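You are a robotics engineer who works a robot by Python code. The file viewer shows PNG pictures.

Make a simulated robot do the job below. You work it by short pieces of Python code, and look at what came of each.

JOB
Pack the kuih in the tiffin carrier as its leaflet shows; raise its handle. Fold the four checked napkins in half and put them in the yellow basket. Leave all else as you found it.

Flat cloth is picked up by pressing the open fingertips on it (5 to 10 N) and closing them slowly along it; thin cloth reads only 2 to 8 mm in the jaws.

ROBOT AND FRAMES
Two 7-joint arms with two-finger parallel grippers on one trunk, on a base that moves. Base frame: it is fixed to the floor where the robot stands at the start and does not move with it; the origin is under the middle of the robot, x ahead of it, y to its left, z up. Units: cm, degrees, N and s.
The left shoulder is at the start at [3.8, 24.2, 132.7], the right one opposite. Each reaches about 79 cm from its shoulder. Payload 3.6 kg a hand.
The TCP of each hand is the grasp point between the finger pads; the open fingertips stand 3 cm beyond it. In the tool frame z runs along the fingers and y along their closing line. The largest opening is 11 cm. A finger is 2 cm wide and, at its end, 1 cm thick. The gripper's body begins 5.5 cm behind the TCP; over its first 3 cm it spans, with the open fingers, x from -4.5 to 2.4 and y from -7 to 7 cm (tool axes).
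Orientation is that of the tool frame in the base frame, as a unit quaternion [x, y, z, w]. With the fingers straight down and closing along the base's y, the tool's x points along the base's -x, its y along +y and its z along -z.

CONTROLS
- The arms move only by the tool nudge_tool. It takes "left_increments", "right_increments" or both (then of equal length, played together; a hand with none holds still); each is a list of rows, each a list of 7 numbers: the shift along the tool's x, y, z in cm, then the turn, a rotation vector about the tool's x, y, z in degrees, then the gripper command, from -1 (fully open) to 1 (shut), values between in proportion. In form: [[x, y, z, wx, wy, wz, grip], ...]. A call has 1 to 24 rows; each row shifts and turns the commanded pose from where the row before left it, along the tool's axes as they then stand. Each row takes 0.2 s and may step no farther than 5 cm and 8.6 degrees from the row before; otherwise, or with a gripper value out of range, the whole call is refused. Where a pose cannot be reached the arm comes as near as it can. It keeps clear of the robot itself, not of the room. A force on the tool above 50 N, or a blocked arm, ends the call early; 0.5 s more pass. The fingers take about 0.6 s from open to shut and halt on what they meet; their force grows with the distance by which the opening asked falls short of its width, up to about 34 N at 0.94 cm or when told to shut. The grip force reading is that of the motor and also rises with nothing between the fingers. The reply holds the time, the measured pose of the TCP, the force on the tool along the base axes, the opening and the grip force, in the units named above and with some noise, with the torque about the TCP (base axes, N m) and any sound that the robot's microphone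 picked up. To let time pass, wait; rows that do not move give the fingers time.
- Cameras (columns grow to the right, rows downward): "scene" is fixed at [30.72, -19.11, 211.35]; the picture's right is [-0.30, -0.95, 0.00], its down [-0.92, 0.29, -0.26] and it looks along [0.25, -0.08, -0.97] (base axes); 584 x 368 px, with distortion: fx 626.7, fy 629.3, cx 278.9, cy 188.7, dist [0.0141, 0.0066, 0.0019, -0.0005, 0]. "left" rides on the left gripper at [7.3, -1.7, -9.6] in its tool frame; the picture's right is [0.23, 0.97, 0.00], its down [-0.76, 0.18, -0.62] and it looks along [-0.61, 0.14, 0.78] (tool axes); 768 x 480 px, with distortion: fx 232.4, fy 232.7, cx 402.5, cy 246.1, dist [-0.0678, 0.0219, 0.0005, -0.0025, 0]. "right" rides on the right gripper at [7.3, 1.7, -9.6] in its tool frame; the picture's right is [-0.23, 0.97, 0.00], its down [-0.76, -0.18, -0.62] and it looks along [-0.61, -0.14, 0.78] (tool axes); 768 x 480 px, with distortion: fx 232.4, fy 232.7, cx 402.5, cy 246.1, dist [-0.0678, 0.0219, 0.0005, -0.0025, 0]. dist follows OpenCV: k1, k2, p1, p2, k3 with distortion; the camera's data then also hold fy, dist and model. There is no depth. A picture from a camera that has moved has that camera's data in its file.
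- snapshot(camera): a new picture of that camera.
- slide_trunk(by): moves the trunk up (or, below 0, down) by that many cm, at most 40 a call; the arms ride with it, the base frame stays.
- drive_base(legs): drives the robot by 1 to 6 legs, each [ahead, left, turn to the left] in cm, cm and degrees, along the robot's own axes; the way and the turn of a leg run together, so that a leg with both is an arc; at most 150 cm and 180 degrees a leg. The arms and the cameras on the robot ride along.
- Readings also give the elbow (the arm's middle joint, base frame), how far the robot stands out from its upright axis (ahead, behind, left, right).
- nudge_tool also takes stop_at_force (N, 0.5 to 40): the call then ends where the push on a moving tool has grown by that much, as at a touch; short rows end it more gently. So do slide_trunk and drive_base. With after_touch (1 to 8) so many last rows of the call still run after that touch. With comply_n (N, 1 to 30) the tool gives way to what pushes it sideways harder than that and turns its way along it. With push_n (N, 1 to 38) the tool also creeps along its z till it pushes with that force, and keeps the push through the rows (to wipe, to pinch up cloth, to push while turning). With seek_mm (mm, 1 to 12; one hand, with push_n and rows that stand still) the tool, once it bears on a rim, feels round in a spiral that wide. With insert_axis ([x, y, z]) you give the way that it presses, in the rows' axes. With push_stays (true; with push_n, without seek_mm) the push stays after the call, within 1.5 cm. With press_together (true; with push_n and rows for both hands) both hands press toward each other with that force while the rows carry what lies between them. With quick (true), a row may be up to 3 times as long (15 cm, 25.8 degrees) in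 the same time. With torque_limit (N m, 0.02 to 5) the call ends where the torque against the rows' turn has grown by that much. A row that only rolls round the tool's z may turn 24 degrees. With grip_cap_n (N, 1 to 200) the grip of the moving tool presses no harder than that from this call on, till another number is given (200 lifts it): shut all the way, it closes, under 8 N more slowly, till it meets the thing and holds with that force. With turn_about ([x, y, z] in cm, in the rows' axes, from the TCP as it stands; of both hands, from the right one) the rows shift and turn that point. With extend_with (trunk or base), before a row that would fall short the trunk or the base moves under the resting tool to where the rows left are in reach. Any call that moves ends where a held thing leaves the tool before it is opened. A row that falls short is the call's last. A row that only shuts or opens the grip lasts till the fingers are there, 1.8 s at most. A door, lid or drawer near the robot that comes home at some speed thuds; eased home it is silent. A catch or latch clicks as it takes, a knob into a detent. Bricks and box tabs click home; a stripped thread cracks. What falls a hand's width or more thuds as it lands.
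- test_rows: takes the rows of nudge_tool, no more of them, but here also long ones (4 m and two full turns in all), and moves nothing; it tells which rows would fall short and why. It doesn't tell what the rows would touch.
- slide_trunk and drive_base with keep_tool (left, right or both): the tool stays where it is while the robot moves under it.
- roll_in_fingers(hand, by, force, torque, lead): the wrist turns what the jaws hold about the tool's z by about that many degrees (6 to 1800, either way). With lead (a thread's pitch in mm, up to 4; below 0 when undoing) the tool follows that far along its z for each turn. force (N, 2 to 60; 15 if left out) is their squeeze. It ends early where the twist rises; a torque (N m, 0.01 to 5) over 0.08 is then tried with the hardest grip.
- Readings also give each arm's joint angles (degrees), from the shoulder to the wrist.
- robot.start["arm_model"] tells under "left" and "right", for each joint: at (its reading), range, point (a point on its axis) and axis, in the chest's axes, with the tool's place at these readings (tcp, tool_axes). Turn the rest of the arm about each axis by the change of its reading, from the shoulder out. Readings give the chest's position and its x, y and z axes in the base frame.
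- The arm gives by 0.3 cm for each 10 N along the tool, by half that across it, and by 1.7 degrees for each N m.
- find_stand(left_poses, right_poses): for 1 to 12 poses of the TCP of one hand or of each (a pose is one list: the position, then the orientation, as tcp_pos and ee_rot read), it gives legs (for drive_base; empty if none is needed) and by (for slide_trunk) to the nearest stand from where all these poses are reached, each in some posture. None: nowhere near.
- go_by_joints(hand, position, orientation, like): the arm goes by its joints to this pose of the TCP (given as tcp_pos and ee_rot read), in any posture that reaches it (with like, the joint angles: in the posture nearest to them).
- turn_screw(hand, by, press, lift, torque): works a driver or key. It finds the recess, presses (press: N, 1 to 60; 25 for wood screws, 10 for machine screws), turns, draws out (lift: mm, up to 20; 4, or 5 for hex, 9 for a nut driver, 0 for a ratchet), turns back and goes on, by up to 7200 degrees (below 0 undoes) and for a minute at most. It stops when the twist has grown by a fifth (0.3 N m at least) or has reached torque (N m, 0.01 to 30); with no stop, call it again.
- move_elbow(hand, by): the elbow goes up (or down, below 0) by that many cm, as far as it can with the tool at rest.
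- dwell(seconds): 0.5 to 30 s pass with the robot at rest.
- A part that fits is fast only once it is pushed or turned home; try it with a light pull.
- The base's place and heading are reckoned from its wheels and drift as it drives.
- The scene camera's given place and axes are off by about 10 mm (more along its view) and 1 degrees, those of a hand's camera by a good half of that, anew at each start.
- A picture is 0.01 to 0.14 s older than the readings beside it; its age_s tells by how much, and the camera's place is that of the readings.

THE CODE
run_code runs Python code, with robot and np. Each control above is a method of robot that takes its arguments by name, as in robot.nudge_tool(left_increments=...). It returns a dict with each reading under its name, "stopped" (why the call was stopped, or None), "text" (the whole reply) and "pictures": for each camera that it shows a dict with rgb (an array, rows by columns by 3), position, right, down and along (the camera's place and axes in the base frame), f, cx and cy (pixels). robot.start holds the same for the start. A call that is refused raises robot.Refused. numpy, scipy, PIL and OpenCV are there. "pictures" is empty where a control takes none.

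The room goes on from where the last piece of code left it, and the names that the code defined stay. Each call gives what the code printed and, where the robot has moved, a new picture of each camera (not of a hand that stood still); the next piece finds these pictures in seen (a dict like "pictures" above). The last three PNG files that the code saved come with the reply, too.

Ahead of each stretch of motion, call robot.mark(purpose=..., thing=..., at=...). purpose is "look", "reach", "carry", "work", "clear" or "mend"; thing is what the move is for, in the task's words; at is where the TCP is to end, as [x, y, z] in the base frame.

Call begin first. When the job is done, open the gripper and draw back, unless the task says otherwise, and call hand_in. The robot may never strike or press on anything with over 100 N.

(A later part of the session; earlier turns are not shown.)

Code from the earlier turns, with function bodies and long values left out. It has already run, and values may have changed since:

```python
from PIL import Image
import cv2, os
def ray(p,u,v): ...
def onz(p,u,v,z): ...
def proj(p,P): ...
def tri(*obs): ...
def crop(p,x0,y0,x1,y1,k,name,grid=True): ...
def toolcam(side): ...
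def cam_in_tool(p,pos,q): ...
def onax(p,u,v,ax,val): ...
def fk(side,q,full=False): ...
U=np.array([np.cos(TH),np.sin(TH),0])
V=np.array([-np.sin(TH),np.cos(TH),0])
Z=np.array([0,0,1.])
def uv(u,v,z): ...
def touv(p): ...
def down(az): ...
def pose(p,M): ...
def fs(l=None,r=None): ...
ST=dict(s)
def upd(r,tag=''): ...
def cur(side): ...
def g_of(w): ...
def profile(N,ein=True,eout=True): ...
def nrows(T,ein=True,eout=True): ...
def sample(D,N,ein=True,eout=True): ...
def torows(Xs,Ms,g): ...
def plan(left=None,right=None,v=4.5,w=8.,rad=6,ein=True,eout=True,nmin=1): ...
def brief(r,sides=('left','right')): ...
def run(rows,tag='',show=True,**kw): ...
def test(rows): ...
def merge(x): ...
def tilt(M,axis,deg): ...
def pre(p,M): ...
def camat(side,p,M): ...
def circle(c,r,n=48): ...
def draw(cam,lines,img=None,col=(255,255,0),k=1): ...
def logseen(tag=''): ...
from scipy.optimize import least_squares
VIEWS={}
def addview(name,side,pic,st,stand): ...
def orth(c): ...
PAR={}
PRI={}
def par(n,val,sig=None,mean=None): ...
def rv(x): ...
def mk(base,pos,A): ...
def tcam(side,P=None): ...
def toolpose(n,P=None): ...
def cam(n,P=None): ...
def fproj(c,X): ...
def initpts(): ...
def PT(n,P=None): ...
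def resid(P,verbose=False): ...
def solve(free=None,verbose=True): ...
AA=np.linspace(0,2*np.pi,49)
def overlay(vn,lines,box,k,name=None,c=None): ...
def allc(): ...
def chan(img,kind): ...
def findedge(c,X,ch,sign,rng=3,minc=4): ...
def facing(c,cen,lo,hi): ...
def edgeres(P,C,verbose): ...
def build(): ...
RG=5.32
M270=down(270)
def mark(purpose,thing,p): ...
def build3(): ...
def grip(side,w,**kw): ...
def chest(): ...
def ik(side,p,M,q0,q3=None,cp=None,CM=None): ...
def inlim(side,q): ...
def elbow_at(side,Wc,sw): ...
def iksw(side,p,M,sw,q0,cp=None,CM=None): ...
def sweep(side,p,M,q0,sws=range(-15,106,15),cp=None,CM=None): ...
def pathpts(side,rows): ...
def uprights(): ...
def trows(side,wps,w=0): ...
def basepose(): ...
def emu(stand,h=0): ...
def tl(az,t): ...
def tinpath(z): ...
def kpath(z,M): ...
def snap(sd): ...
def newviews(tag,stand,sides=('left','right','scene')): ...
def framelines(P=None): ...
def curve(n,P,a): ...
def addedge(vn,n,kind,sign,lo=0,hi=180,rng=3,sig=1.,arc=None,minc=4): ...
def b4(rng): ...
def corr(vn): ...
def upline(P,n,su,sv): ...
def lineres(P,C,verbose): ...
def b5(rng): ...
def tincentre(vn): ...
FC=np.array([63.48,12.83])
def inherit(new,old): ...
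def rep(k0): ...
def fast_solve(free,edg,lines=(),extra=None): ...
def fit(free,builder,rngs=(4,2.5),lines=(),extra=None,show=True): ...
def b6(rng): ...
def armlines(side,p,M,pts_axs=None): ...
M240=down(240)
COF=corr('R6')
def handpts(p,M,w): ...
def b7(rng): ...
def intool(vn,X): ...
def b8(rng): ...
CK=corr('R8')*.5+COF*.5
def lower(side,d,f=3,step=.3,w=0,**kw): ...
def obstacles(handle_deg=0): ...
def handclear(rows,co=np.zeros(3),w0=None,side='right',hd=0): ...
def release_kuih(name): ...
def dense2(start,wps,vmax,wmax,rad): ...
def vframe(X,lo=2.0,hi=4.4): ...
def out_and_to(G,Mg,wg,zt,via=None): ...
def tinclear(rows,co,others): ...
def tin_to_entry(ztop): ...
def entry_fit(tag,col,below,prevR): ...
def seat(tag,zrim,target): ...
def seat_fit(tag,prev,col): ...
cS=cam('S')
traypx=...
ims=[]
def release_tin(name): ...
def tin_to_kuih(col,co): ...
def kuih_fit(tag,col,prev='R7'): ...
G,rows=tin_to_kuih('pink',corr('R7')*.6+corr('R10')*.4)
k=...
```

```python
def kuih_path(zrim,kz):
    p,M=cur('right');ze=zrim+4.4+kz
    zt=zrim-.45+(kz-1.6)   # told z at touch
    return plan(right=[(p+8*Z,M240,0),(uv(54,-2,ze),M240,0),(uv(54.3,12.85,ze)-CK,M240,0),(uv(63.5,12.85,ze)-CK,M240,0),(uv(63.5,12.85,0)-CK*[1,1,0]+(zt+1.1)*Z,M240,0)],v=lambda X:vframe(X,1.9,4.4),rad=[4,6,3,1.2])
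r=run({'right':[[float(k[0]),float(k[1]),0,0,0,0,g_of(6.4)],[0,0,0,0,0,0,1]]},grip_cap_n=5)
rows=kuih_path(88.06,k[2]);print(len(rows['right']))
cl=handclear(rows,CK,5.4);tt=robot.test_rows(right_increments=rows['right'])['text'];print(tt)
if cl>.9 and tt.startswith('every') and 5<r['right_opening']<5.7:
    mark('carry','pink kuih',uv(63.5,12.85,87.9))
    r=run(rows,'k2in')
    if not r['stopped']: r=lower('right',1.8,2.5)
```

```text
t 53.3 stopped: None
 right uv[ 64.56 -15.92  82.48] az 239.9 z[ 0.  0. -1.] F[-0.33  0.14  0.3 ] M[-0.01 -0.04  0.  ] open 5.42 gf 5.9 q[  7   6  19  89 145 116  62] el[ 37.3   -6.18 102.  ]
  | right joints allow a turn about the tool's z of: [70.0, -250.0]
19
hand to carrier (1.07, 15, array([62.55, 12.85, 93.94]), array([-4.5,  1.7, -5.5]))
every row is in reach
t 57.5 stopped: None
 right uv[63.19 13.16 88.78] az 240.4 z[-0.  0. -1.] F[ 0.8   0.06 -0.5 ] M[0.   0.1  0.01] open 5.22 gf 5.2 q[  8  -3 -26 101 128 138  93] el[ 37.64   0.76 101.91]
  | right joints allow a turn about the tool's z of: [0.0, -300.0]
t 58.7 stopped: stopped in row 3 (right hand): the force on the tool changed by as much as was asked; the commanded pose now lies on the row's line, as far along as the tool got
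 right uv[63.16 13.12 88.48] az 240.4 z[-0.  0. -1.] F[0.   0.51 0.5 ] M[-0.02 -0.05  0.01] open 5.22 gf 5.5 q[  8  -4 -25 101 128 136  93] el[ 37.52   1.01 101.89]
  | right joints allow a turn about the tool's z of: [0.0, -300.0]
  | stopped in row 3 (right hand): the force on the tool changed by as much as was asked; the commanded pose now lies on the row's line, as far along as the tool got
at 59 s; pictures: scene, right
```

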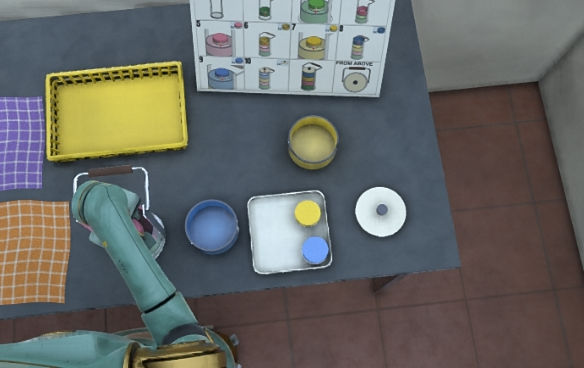

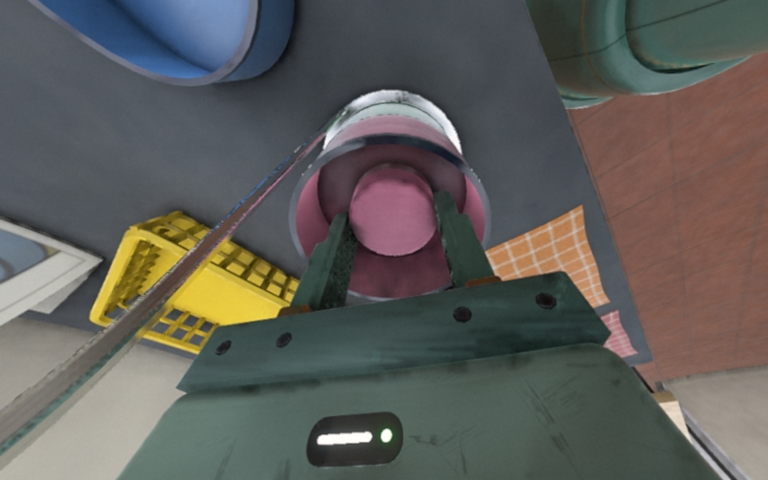

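```python
P14=newviews('14',2);inherit('R14','R8');inherit('L14','L6')
par('kin',[63.5,12.85,8.7,2.73],[1,1,1,.01])
def b14(rng):
    addedge('R14','stack','pink',-1,0,180,rng+1,1.5,arc=(100,170));addedge('R14','stack','pink',-1,0,180,rng+1,1.5,arc=(290,20));addedge('R14','base','lum',-1,0,180,rng+1,1.5,arc=(195,255))
    addedge('R14','kin','lum',-1,100,180,rng+3,1.5)
fit(['eR14','kin'],b14);print(touv(corr('R14')),intool('R14',uv(PAR['kin'][0],PAR['kin'][1],PAR['kin'][2]+PAR['zt'][0])))
overlay('R14',[curve('kin',PAR,AA),curve('stack',PAR,AA)],(280,110,500,320),6,'a.png');overlay('L14',[curve('kin',PAR,AA),curve('stack',PAR,AA)],(370,150,470,250),8,'b.png')
```

```text
R14 stack n=5 mean 0.17 sd 0.49;  R14 stack n=7 mean 0.05 sd 0.28;  R14 base n=8 mean -0.18 sd 0.20;  R14 kin n=21 mean 0.02 sd 0.16;
eR14 [-0.05 -0.08  0.25  0.39 -0.33  0.04] +- [0.04 0.04 0.06 0.24 0.24 0.25]
kin [63.65 13.2   8.28  2.73] +- [0.22 0.22 0.32 0.01]
[ 0.21 -0.25  0.25] [-0.4  -0.08  2.7 ]
at 59 s; pictures: a.png, b.png
```

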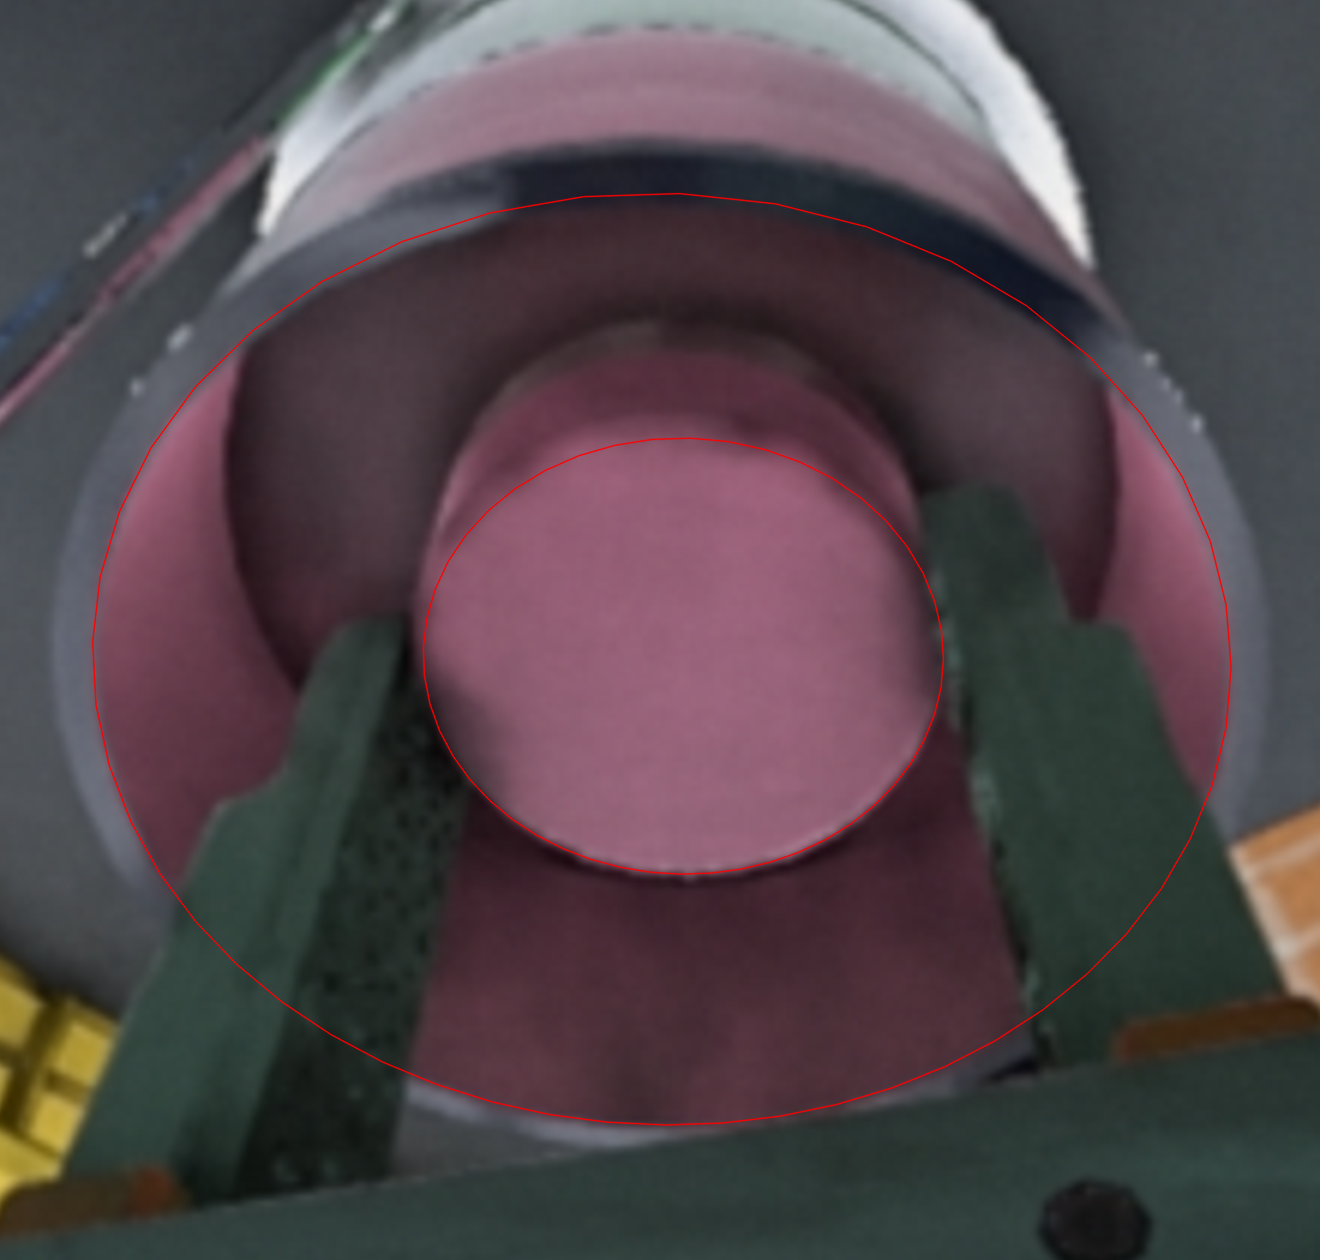

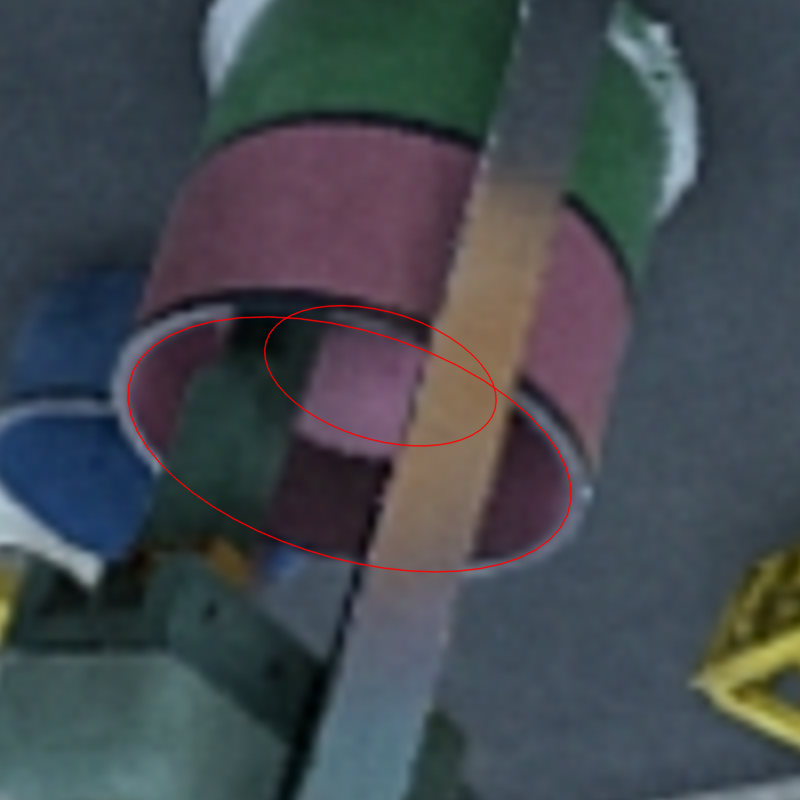

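```python
r=release_kuih('pink kuih')
G=uv(PAR['Tyellow'][0]-RG,PAR['Tyellow'][1],82.7)-uv(.24,-.2,-.08)
rows=out_and_to(G,M270,3.2,91)
cl=handclear(rows,CK);tt=robot.test_rows(right_increments=rows['right'] if len(rows['right'])<=24 else merge(rows['right']))['text'];print(len(rows['right']),tt)
def tin_fit(tag,col,prev='R10'):
    P=newviews(tag,2);Rn='R'+tag;inherit(Rn,prev);inherit('L'+tag,'L6')
    def b(rng):
        addedge(Rn,'T'+col,col,-1,0,180,rng+2,1.5,arc=(225,70));addedge(Rn,'B'+col,col,-1,0,45,rng+2,1.5)
    fit(['e'+Rn],b);k=intool(Rn,uv(*PAR['T'+col],PAR['zt'][0]+PAR['tin'][0]));print('rim in tool',k,touv(corr(Rn)))
    overlay(Rn,[curve('T'+col,PAR,AA),curve('B'+col,PAR,AA)],(150,100,480,330),3,'a.png')
    hl=[curve('stack',PAR,AA),curve('base',PAR,AA)]+framelines()
    A=overlay('L'+tag,hl,(360,120,480,300),5);B=overlay('S'+tag,hl,(50,150,180,280),6)
    Image.fromarray(np.hstack([A,np.pad(B,((0,A.shape[0]-B.shape[0]),(0,0),(0,0)))])).save('b.png')
    return k
if cl>.9 and tt.startswith('every'):
    mark('reach','yellow tin',G);r=run(rows,'t3');k=tin_fit('15','yellow')
```

```text
t 59.3 stopped: None
 right uv[63.13 13.15 88.34] az 239.9 z[-0.  0. -1.] F[0.43 0.39 0.1 ] M[-0.04  0.05  0.01] open 6.21 gf 0.0 q[  8  -4 -25 101 128 136  94] el[ 37.3    1.17 101.9 ]
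  | right joints allow a turn about the tool's z of: [0.0, -300.0]
hand to carrier (1.04, 4, array([61.74, 12.89, 94.61]), array([-4.5,  1.7, -5.5]))
22 every row is in reach
t 64.3 stopped: None
 right uv[ 74.04 -27.38  82.85] az 270.2 z[-0.  0. -1.] F[0.35 0.27 0.4 ] M[-0.03  0.05  0.  ] open 3.31 gf 0.1 q[ 37  15  34  45 142  97  26] el[ 50.76 -11.86 109.29]
  | right joints allow a turn about the tool's z of: [150.0, -200.0]
  R15 Tyellow n=26 mean 0.02 sd 0.45;  R15 Byellow n=12 mean 0.06 sd 0.16;
eR15 [-0.04 -0.14 -0.11  0.06 -0.05 -0.06] +- [0.05 0.03 0.06 0.22 0.23 0.25]
rim in tool [-0.11 -5.2  -0.08] [ 0.17 -0.33 -0.11]
at 64 s; pictures: scene, right, a.png, b.png
```

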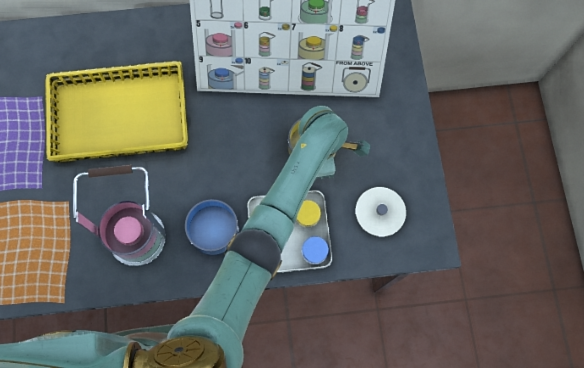

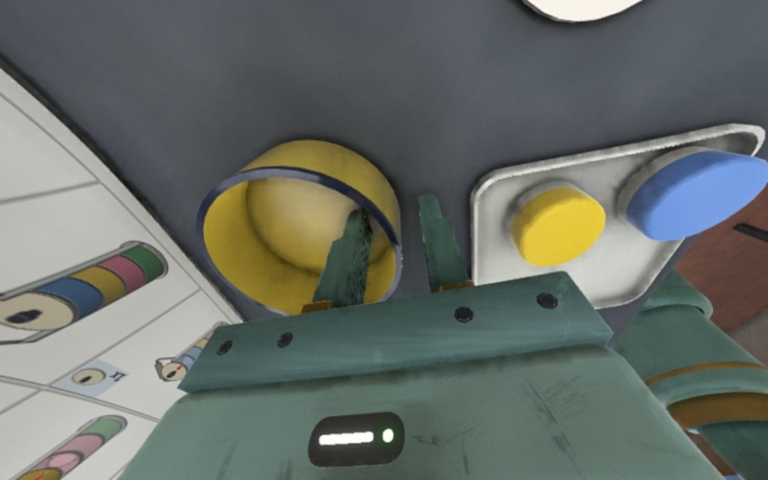

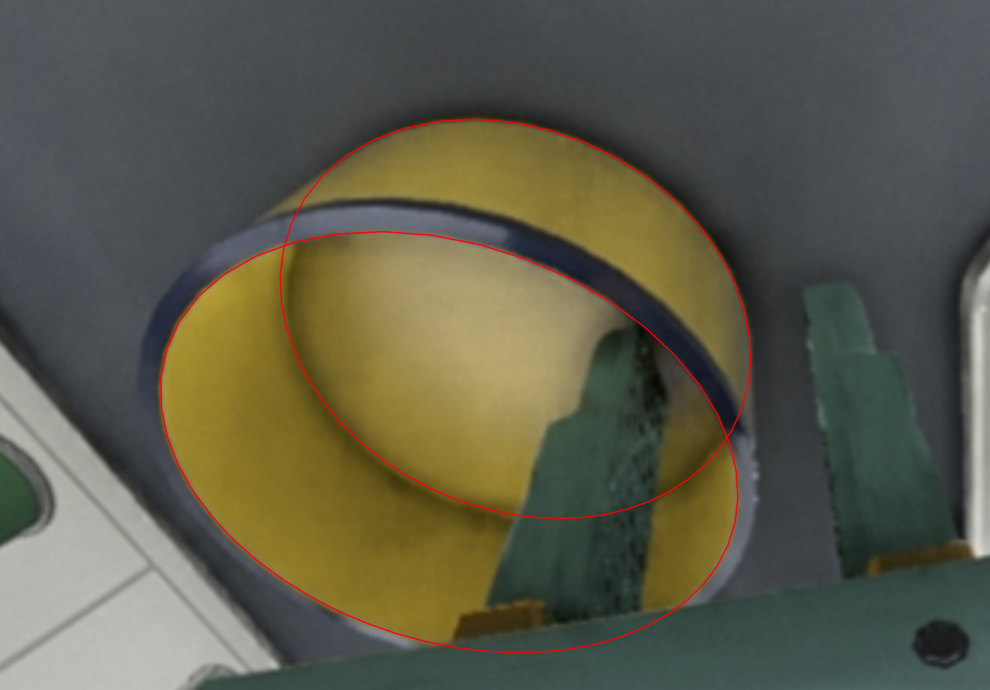

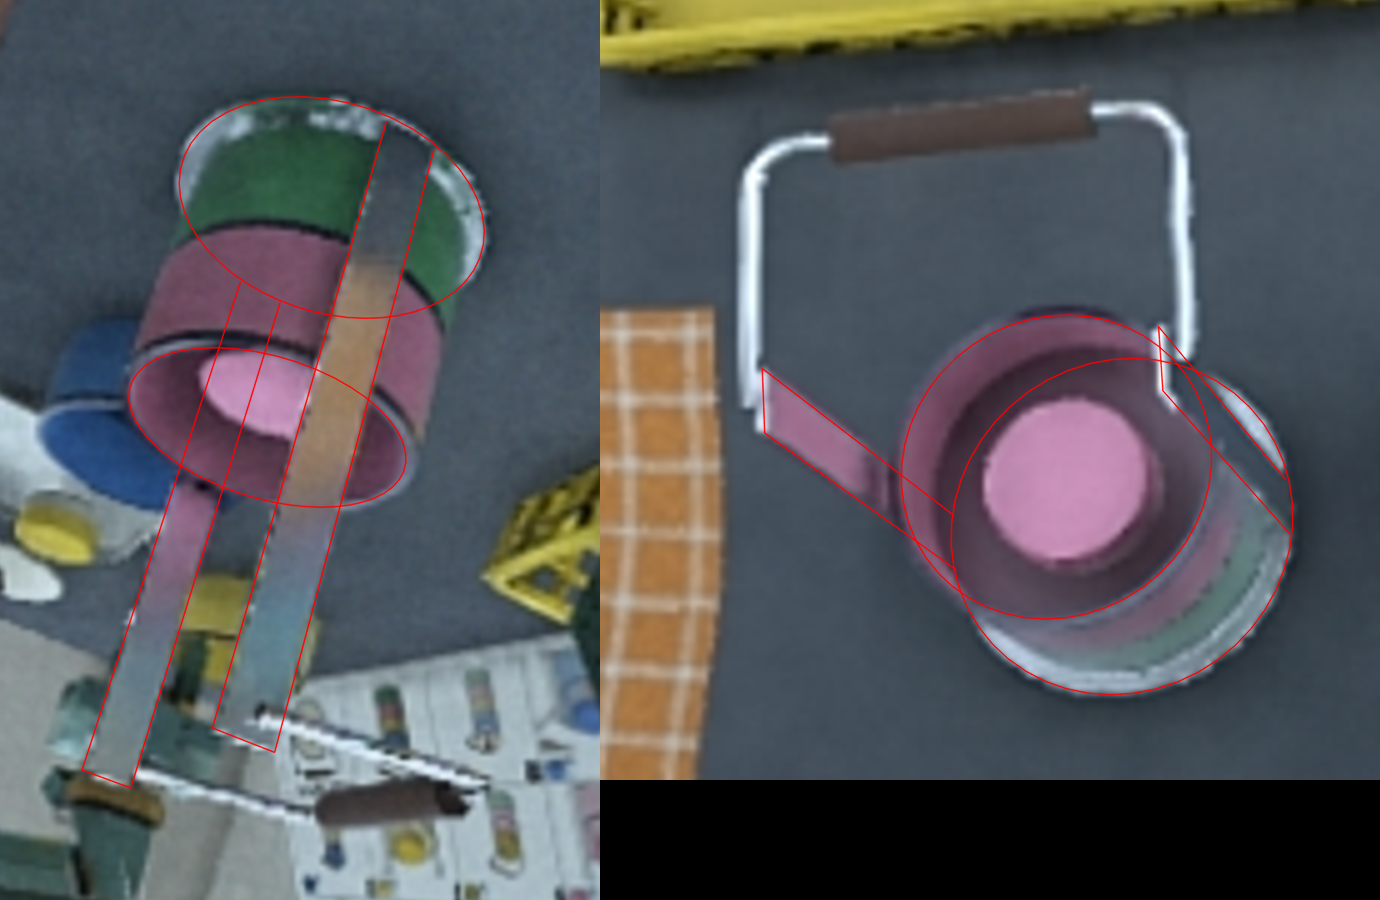

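```python
r=run({'right':[[float(k[0])+.04,float(k[1])+5.31,0,0,0,0,g_of(2)],[0,0,0,0,0,0,1]]},grip_cap_n=200)
mark('carry','yellow tin',uv(58.2,12.85,92.6))
r=upd(robot.slide_trunk(by=8,keep_tool='left'));brief(r);print(touv(ST['chest position']),ST['chest axes'])
def tin_to_entry(ztop,lift):
    p,M=cur('right');q=touv(p);ze=ztop+2+4.9
    E=uv(FC[0]-5.5-5.31,FC[1],ze)-COF
    return plan(right=([(p+lift*Z,M270,0)] if lift else [])+[(uv(49.3,-1,ze+.3),M270,0),(uv(49.3,12.3,ze),M270,0),(E,M270,0)],v=lambda X:np.interp(np.hypot(X@U-52,X@V-12.85),[3,14],[2.6,4.4]),rad=([4] if lift else [])+[6,2.5])
COF=corr('R12')
rows=tin_to_entry(88.2,0)
a=tinclear(rows,COF,dict(blue=(PAR['Tblue'],83),stack=(FC,88.2)));b=handclear(rows,COF);test(rows)
```

```text
t 64.8 stopped: None
 right uv[ 73.94 -27.38  82.91] az 270.2 z[-0. -0. -1.] F[-0.12 -0.43  2.8 ] M[ 0.01 -0.04  0.  ] open 0.14 gf 34.1 q[ 37  15  34  45 142  97  25] el[ 50.74 -11.76 109.21]
  | right joints allow a turn about the tool's z of: [160.0, -200.0]
t 66.8 stopped: None
 left uv[ 55.1  37.1 105. ] az 108.6 z[ 0.   -0.57 -0.82] F[0.29 0.06 0.  ] M[-0.02  0.03 -0.02] open 10.99 gf 0.1 q[  0  43 -26 128  91 -93  -4] el[ 32.92  66.38 116.69]
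 right uv[ 73.9  -27.38  90.87] az 270.3 z[-0.  0. -1.] F[ 0.14  0.33 -1.1 ] M[-0.03  0.09  0.  ] open 0.14 gf 34.6 q[ 46   9  63  40 117  89  19] el[ 53.46  -9.5  119.9 ]
[ 29.05  21.93 140.62] [[0.9817, -0.1892, -0.0225], [0.1892, 0.9819, 0.0001], [0.022, -0.0043, 0.9997]]
tin to carrier 1.81
 over blue min gap 5.5
 over stack min gap 2.0
hand to carrier (5.62, 14, array([52.67, 12.83, 95.1 ]), array([ 2.4, -5.3, -5.5]))
15 rows: every row is in reach
at 67 s; pictures: scene, right
```

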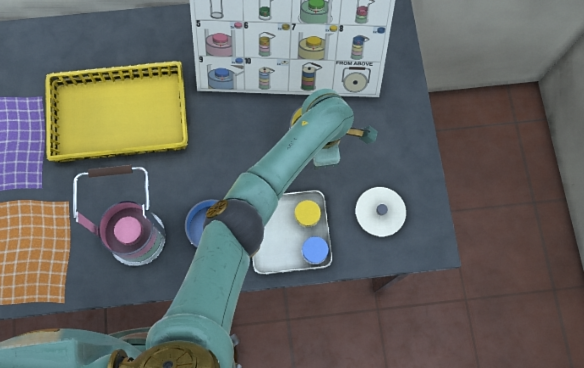

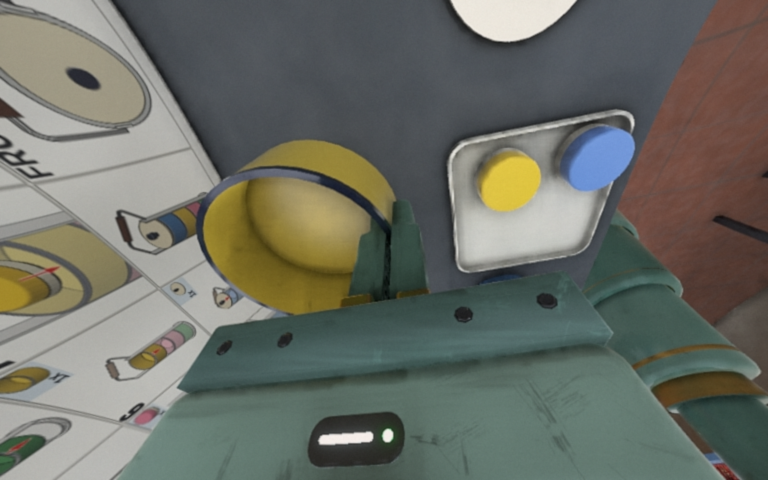

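```python
r=run(rows,'t3e')
def relock_left(new,old):
    "re-find the left camera's pose from features on the flat napkins, the basket and the carrier's top"
    c0=cam(old);g0=cv2.cvtColor(c0['rgb'],cv2.COLOR_RGB2GRAY);g1=cv2.cvtColor(VIEWS[new]['pic']['rgb'],cv2.COLOR_RGB2GRAY)
    mask=np.zeros_like(g0);cv2.fillPoly(mask,[np.array([(415,48),(445,5),(730,5),(522,138)]),np.array([(590,138),(760,45),(760,170),(650,198)])],255)
    f0=cv2.goodFeaturesToTrack(g0,80,.05,10,mask=mask)[:,0]
    X=[onz(c0,u,v,PAR['zt'][0]+.15) for u,v in f0]
    for n in('bk_fl','bk_nr','grip','upL'):
        X.append(PT(n));f0=np.vstack([f0,fproj(c0,PT(n))])
    f0=f0.astype(np.float32);f1,ok,_=cv2.calcOpticalFlowPyrLK(g0,g1,f0,None,winSize=(13,13),maxLevel=1)
    X=np.array(X)[ok[:,0]>0];f1=f1[ok[:,0]>0]
    def res(x):
        P=dict(PAR);P['e'+new]=x;return np.r_[(fproj(cam(new,P),X)-f1).ravel()/.3,(x-PAR['e'+old])/.5]
    rr=least_squares(res,PAR['e'+old],loss='soft_l1');PAR['e'+new]=rr.x;PRI['e'+new]=(rr.x.copy(),np.array([.03,.03,.03,.05,.05,.05]))
    print('left relock',rr.x,'rms px %.2f'%(np.sqrt(np.mean(rr.fun[:-6]**2))*.3),len(X))
newviews('16',2,('left',));relock_left('L16','L15')
LREF='L16'
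def inherit(new,old):
    if new[0]=='L': old=LREF
    PAR['e'+new]=PAR['e'+old].copy()
    PRI['e'+new]=(PAR['e'+old].copy(),np.array([.03,.03,.03,.05,.05,.05]) if new[0]=='L' else np.array([.2,.2,.2,.25,.25,.25]))
    if 'held'+old in PAR: PAR['held'+new]=PAR['held'+old].copy();PRI['held'+new]=(PAR['held'+old].copy(),np.array([.1,.1,.1,1,1]))
entry_fit('17','yellow','pink','R11')
```

```text
t 70.9 stopped: None
 right uv[52.41 13.24 94.75] az 269.9 z[ 0. -0. -1.] F[-0.33  0.14 -0.9 ] M[-0.02  0.03  0.  ] open 0.14 gf 33.9 q[-11  -2 -29 114 124 131  69] el[ 26.84   0.31 109.7 ]
  | right joints allow a turn about the tool's z of: [0.0, -290.0]
left relock [-0.07  0.12 -0.11  0.14  0.01  0.05] rms px 0.32 84
  R17 HR17 n=26 mean -0.04 sd 0.32;  R17 stack n=7 mean 0.49 sd 0.29;  L17 IR17 n=13 mean 0.03 sd 0.18;  L17 HR17 n=11 mean 0.08 sd 0.17;  S17 HR17 n=15 mean 0.18 sd 0.33;
eR17 [-0.08 -0.18  0.29  0.04 -0.48 -0.17] +- [0.09 0.06 0.09 0.28 0.27 0.27]
heldR17 [-0.1  -5.3   0.01 -0.11 -0.08] +- [0.03 0.07 0.08 0.52 0.41]
(array([57.91, 12.97, 95.08]), array([ 0.01,  0.  , -1.  ])) corr [ 0.2  -0.34  0.29]
at 71 s; pictures: scene, right, a.png, b.png
```

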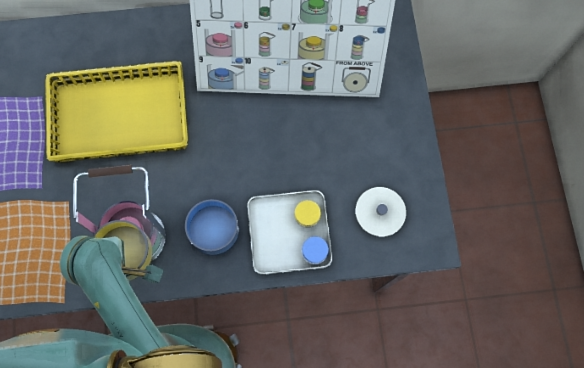

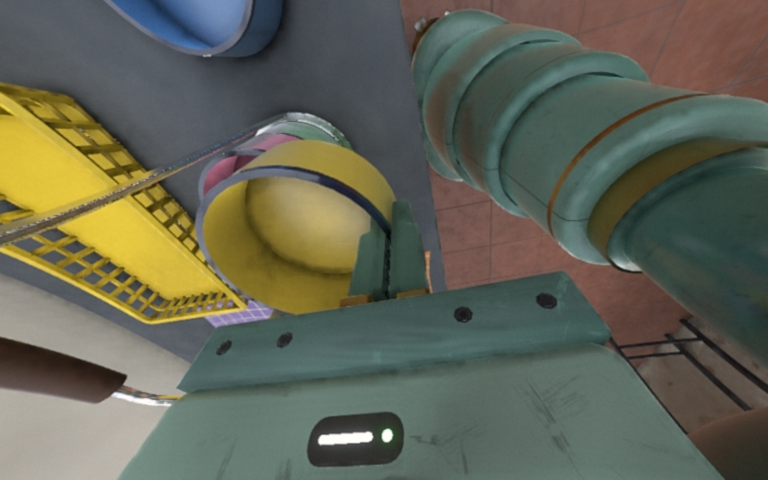

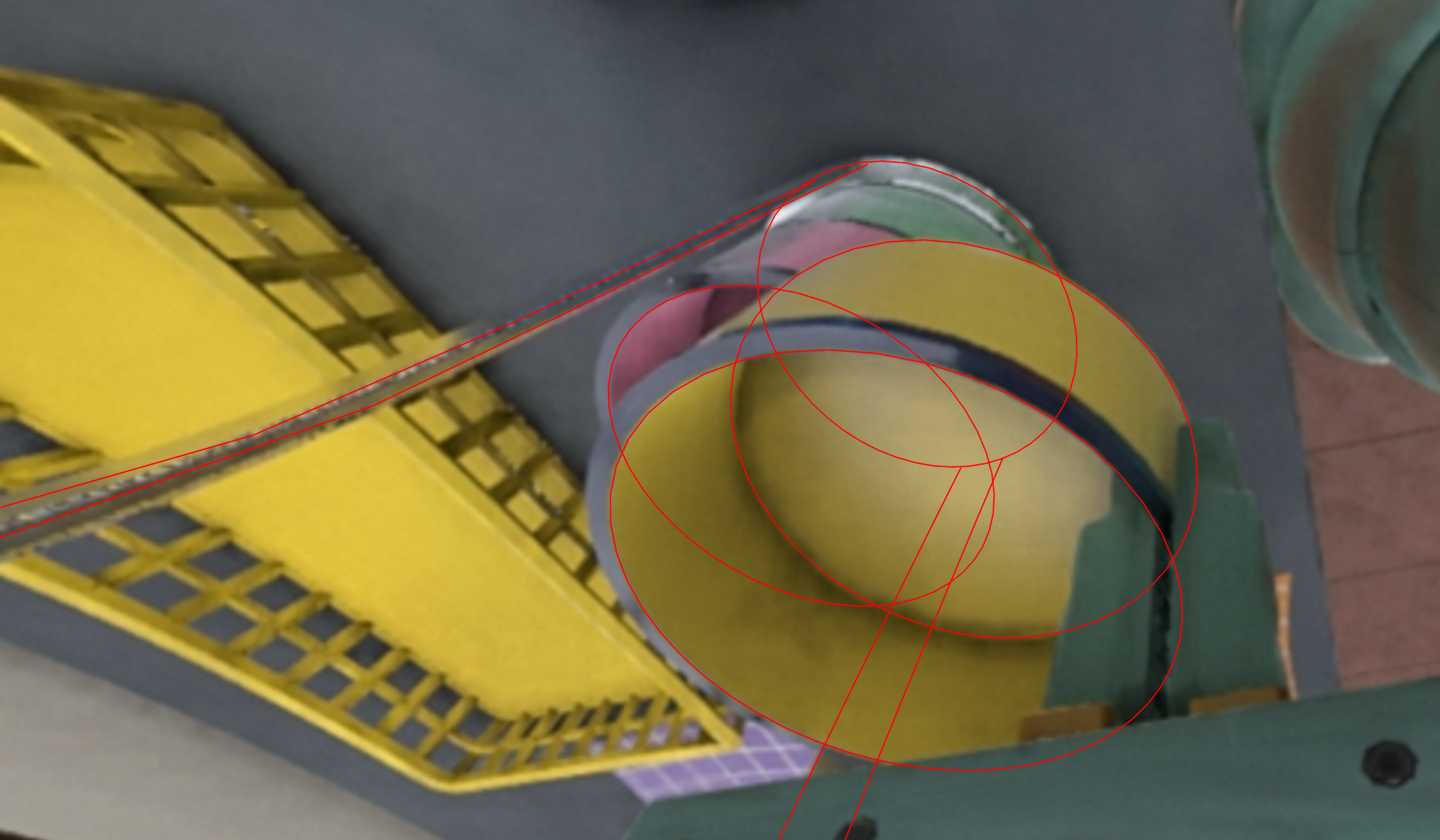

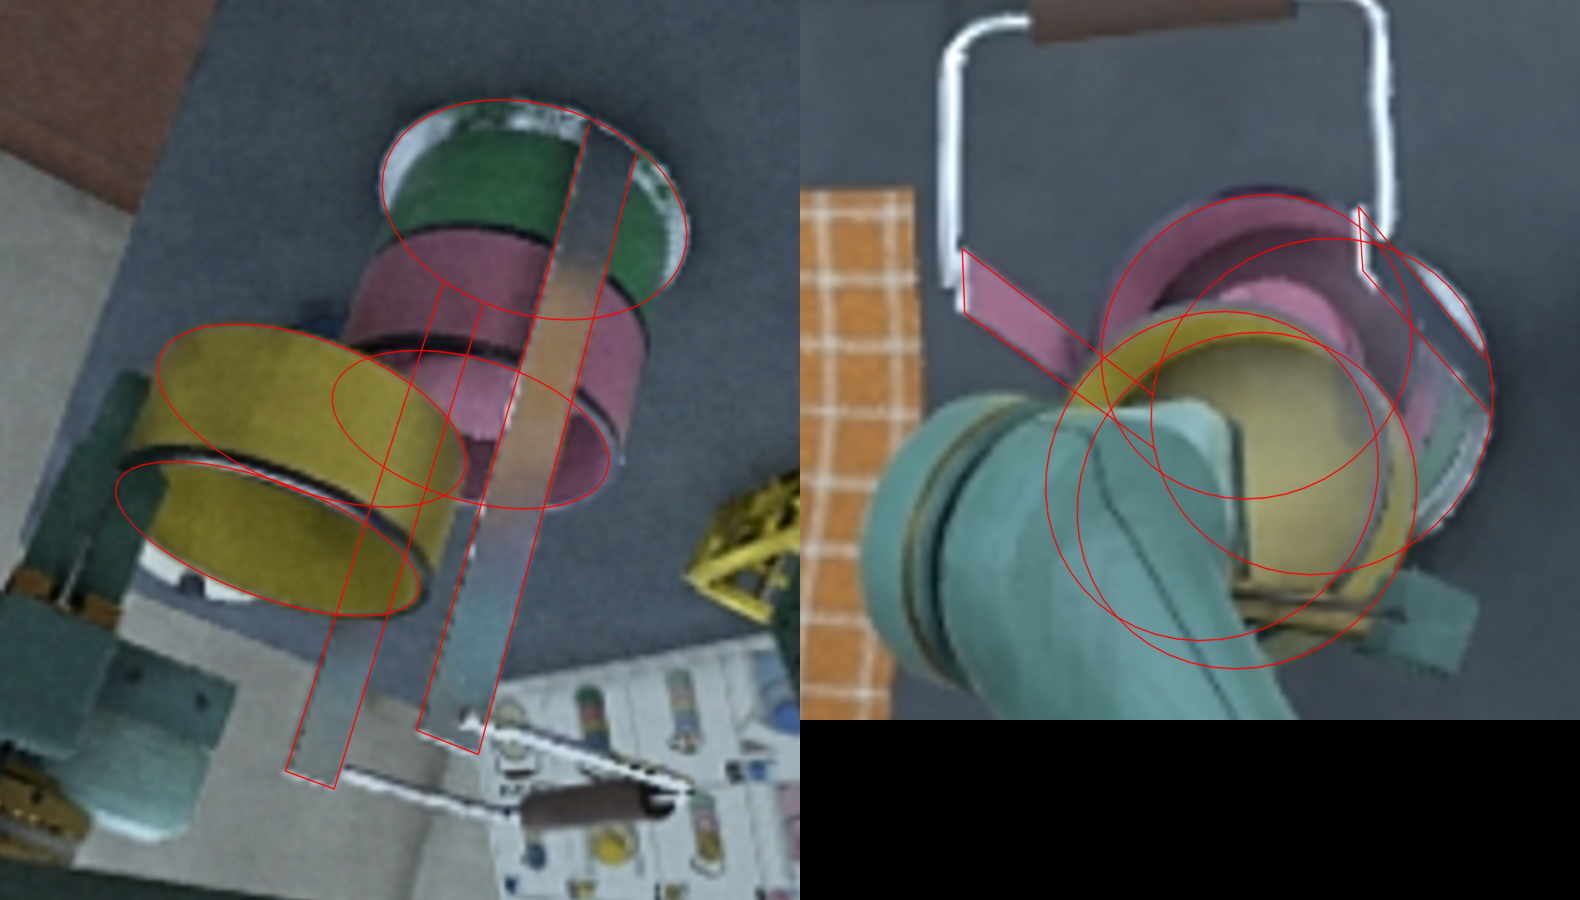

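```python
r=seat('17',92.76,(63.49,12.81))
seat_fit('18','17','yellow')
```

```text
t 74.7 stopped: stopped in row 15 (right hand): the force on the tool changed by as much as was asked; the commanded pose now lies on the row's line, as far along as the tool got
 right uv[58.   12.94 92.46] az 269.8 z[ 0.   -0.01 -1.  ] F[0.49 0.1  0.3 ] M[-0.01  0.07  0.  ] open 0.14 gf 34.5 q[ -2  -2 -27 102 134 124  73] el[ 32.11   0.05 109.41]
  | right joints allow a turn about the tool's z of: [0.0, -270.0]
  | stopped in row 15 (right hand): the force on the tool changed by as much as was asked; the commanded pose now lies on the row's line, as far along as the tool got
  R18 HR18 n=26 mean -0.01 sd 0.28;  R18 base n=8 mean -0.31 sd 0.38;  L18 HR18 n=8 mean 0.05 sd 0.18;  S18 HR18 n=11 mean 0.03 sd 0.19;
eR18 [ 0.01 -0.01  0.22  0.1  -0.59 -0.15] +- [0.07 0.08 0.09 0.24 0.25 0.25]
heldR18 [-0.09 -5.28 -0.01 -0.32  0.34] +- [0.02 0.06 0.06 0.59 0.52]
(array([63.54, 12.82, 92.76]), array([ 0.01, -0.01, -1.  ])) corr [ 0.26 -0.17  0.22]
at 75 s; pictures: scene, right, a.png, b.png
```

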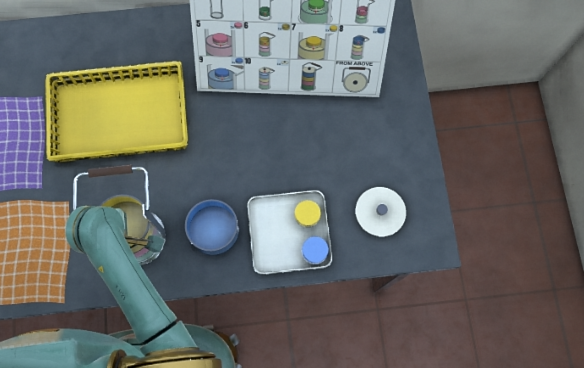

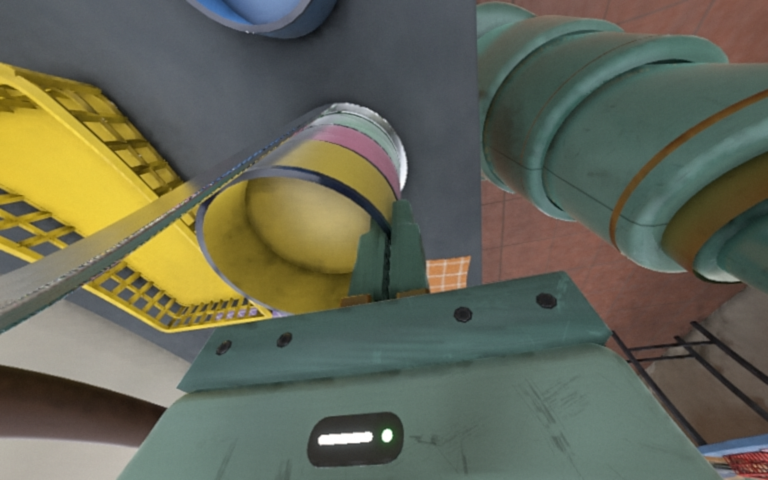

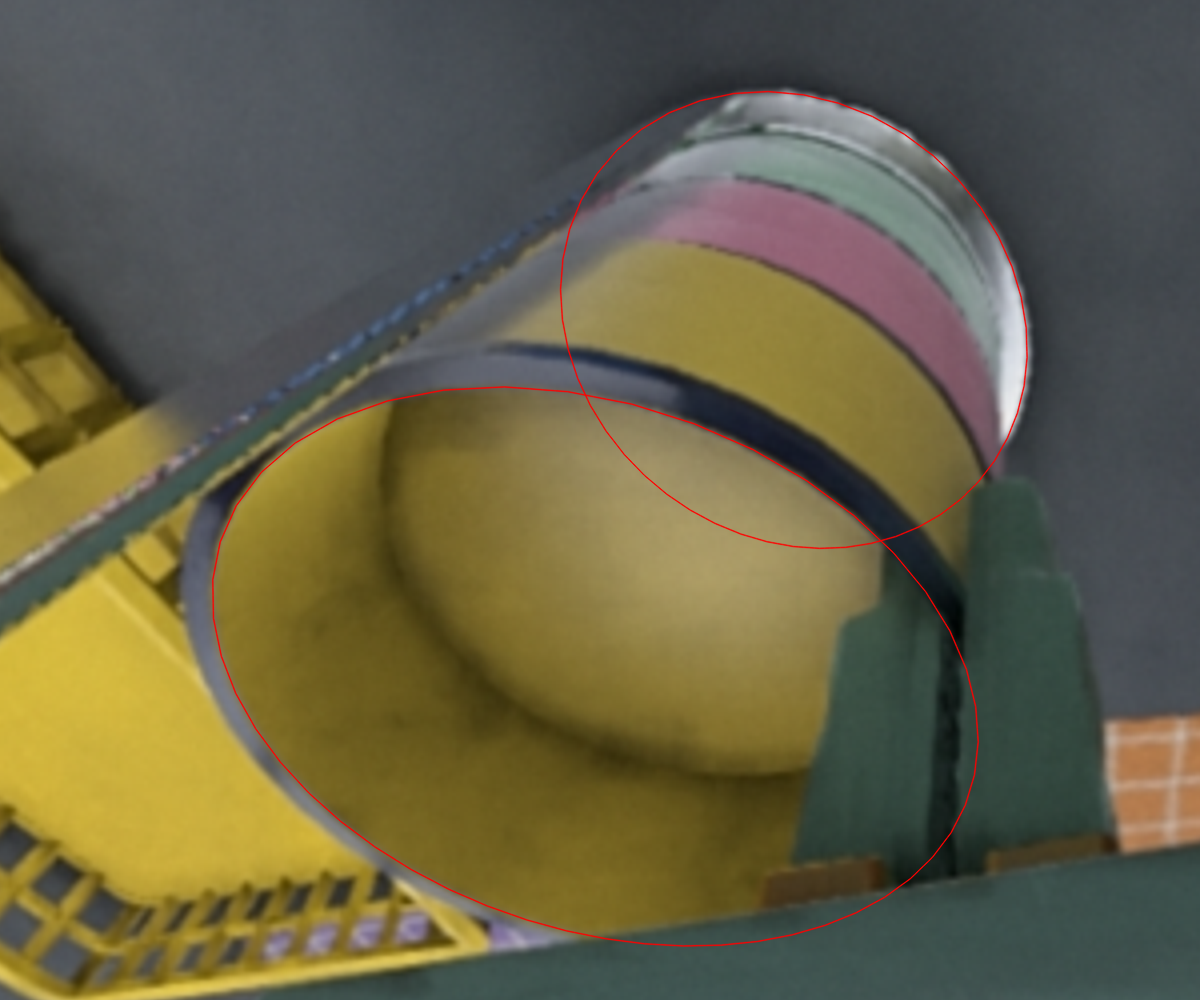

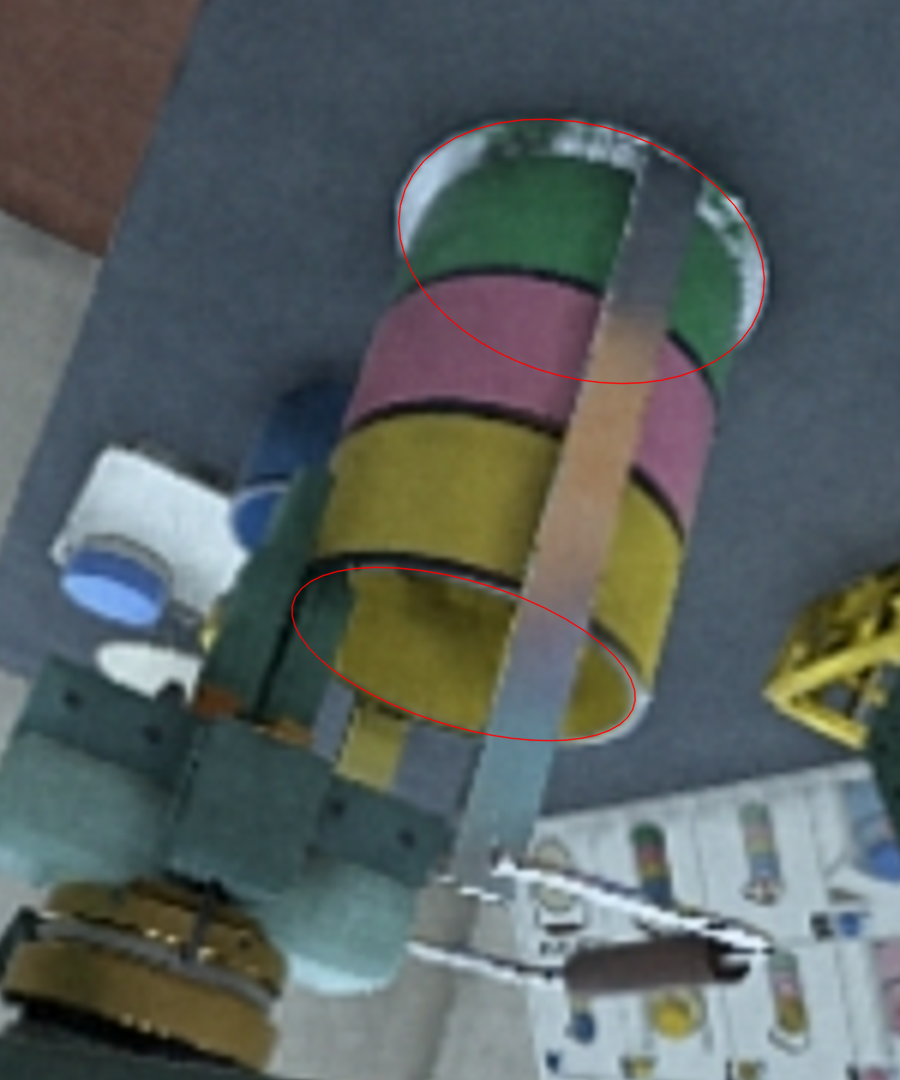

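```python
r=release_tin('yellow tin')
def tin_to_kuih(col,co,zk=81.9,Mk=M240):
    G=uv(*PAR['K'+col],zk)-co;p,M=cur('right');z=p[2]
    return G,plan(right=[(p+6.3*Z,M270,2.2),(uv(54,11.5,z+6.5),M270,3),(uv(54,0,max(z+3,90)),down(258),6),(G+8*Z,Mk,7),(G,Mk,7)],v=lambda X:vframe(X,3,4.4),rad=[2,3,6,4])
G,rows=tin_to_kuih('yellow',uv(.1,-.17,-.02))
cl=handclear(rows,COF);tt=robot.test_rows(right_increments=rows['right'])['text'];print(tt)
if cl>1.5 and tt.startswith('every'):
    mark('reach','yellow kuih',G);r=run(rows,'k3')
    PAR['stack'][:]=[63.53,12.83,15.0,5.16]
    k=kuih_fit('19','yellow','R13')
```

```text
t 75.6 stopped: None
 right uv[58.06 12.96 92.4 ] az 269.8 z[ 0.   -0.01 -1.  ] F[ 0.35 -0.24  0.6 ] M[0.04 0.04 0.  ] open 2.26 gf 0.0 q[ -2  -2 -27 101 134 124  73] el[ 32.19   0.04 109.42]
  | right joints allow a turn about the tool's z of: [0.0, -270.0]
hand to carrier (2.92, 1, array([58.35, 12.72, 94.45]), array([-4.5, -1.7, -5.5]))
every row is in reach
t 79.2 stopped: None
 right uv[ 63.63 -24.08  81.81] az 240.0 z[ 0.  0. -1.] F[-0.39 -0.08  0.9 ] M[ 0.02 -0.06  0.  ] open 7.08 gf 0.2 q[ 20   6  44  55 146  86  55] el[ 43.03  -7.2  112.21]
  | right joints allow a turn about the tool's z of: [130.0, -240.0]
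  R19 Kyellow n=29 mean -0.00 sd 0.22;
eR19 [-0.12 -0.05 -0.01 -0.03 -0.06 -0.03] +- [0.08 0.05 0.08 0.25 0.25 0.25]
kuih top in tool [-0.01  0.01  1.  ] corr [ 0.07 -0.24 -0.01]
at 79 s; pictures: scene, right, a.png, b.png
```

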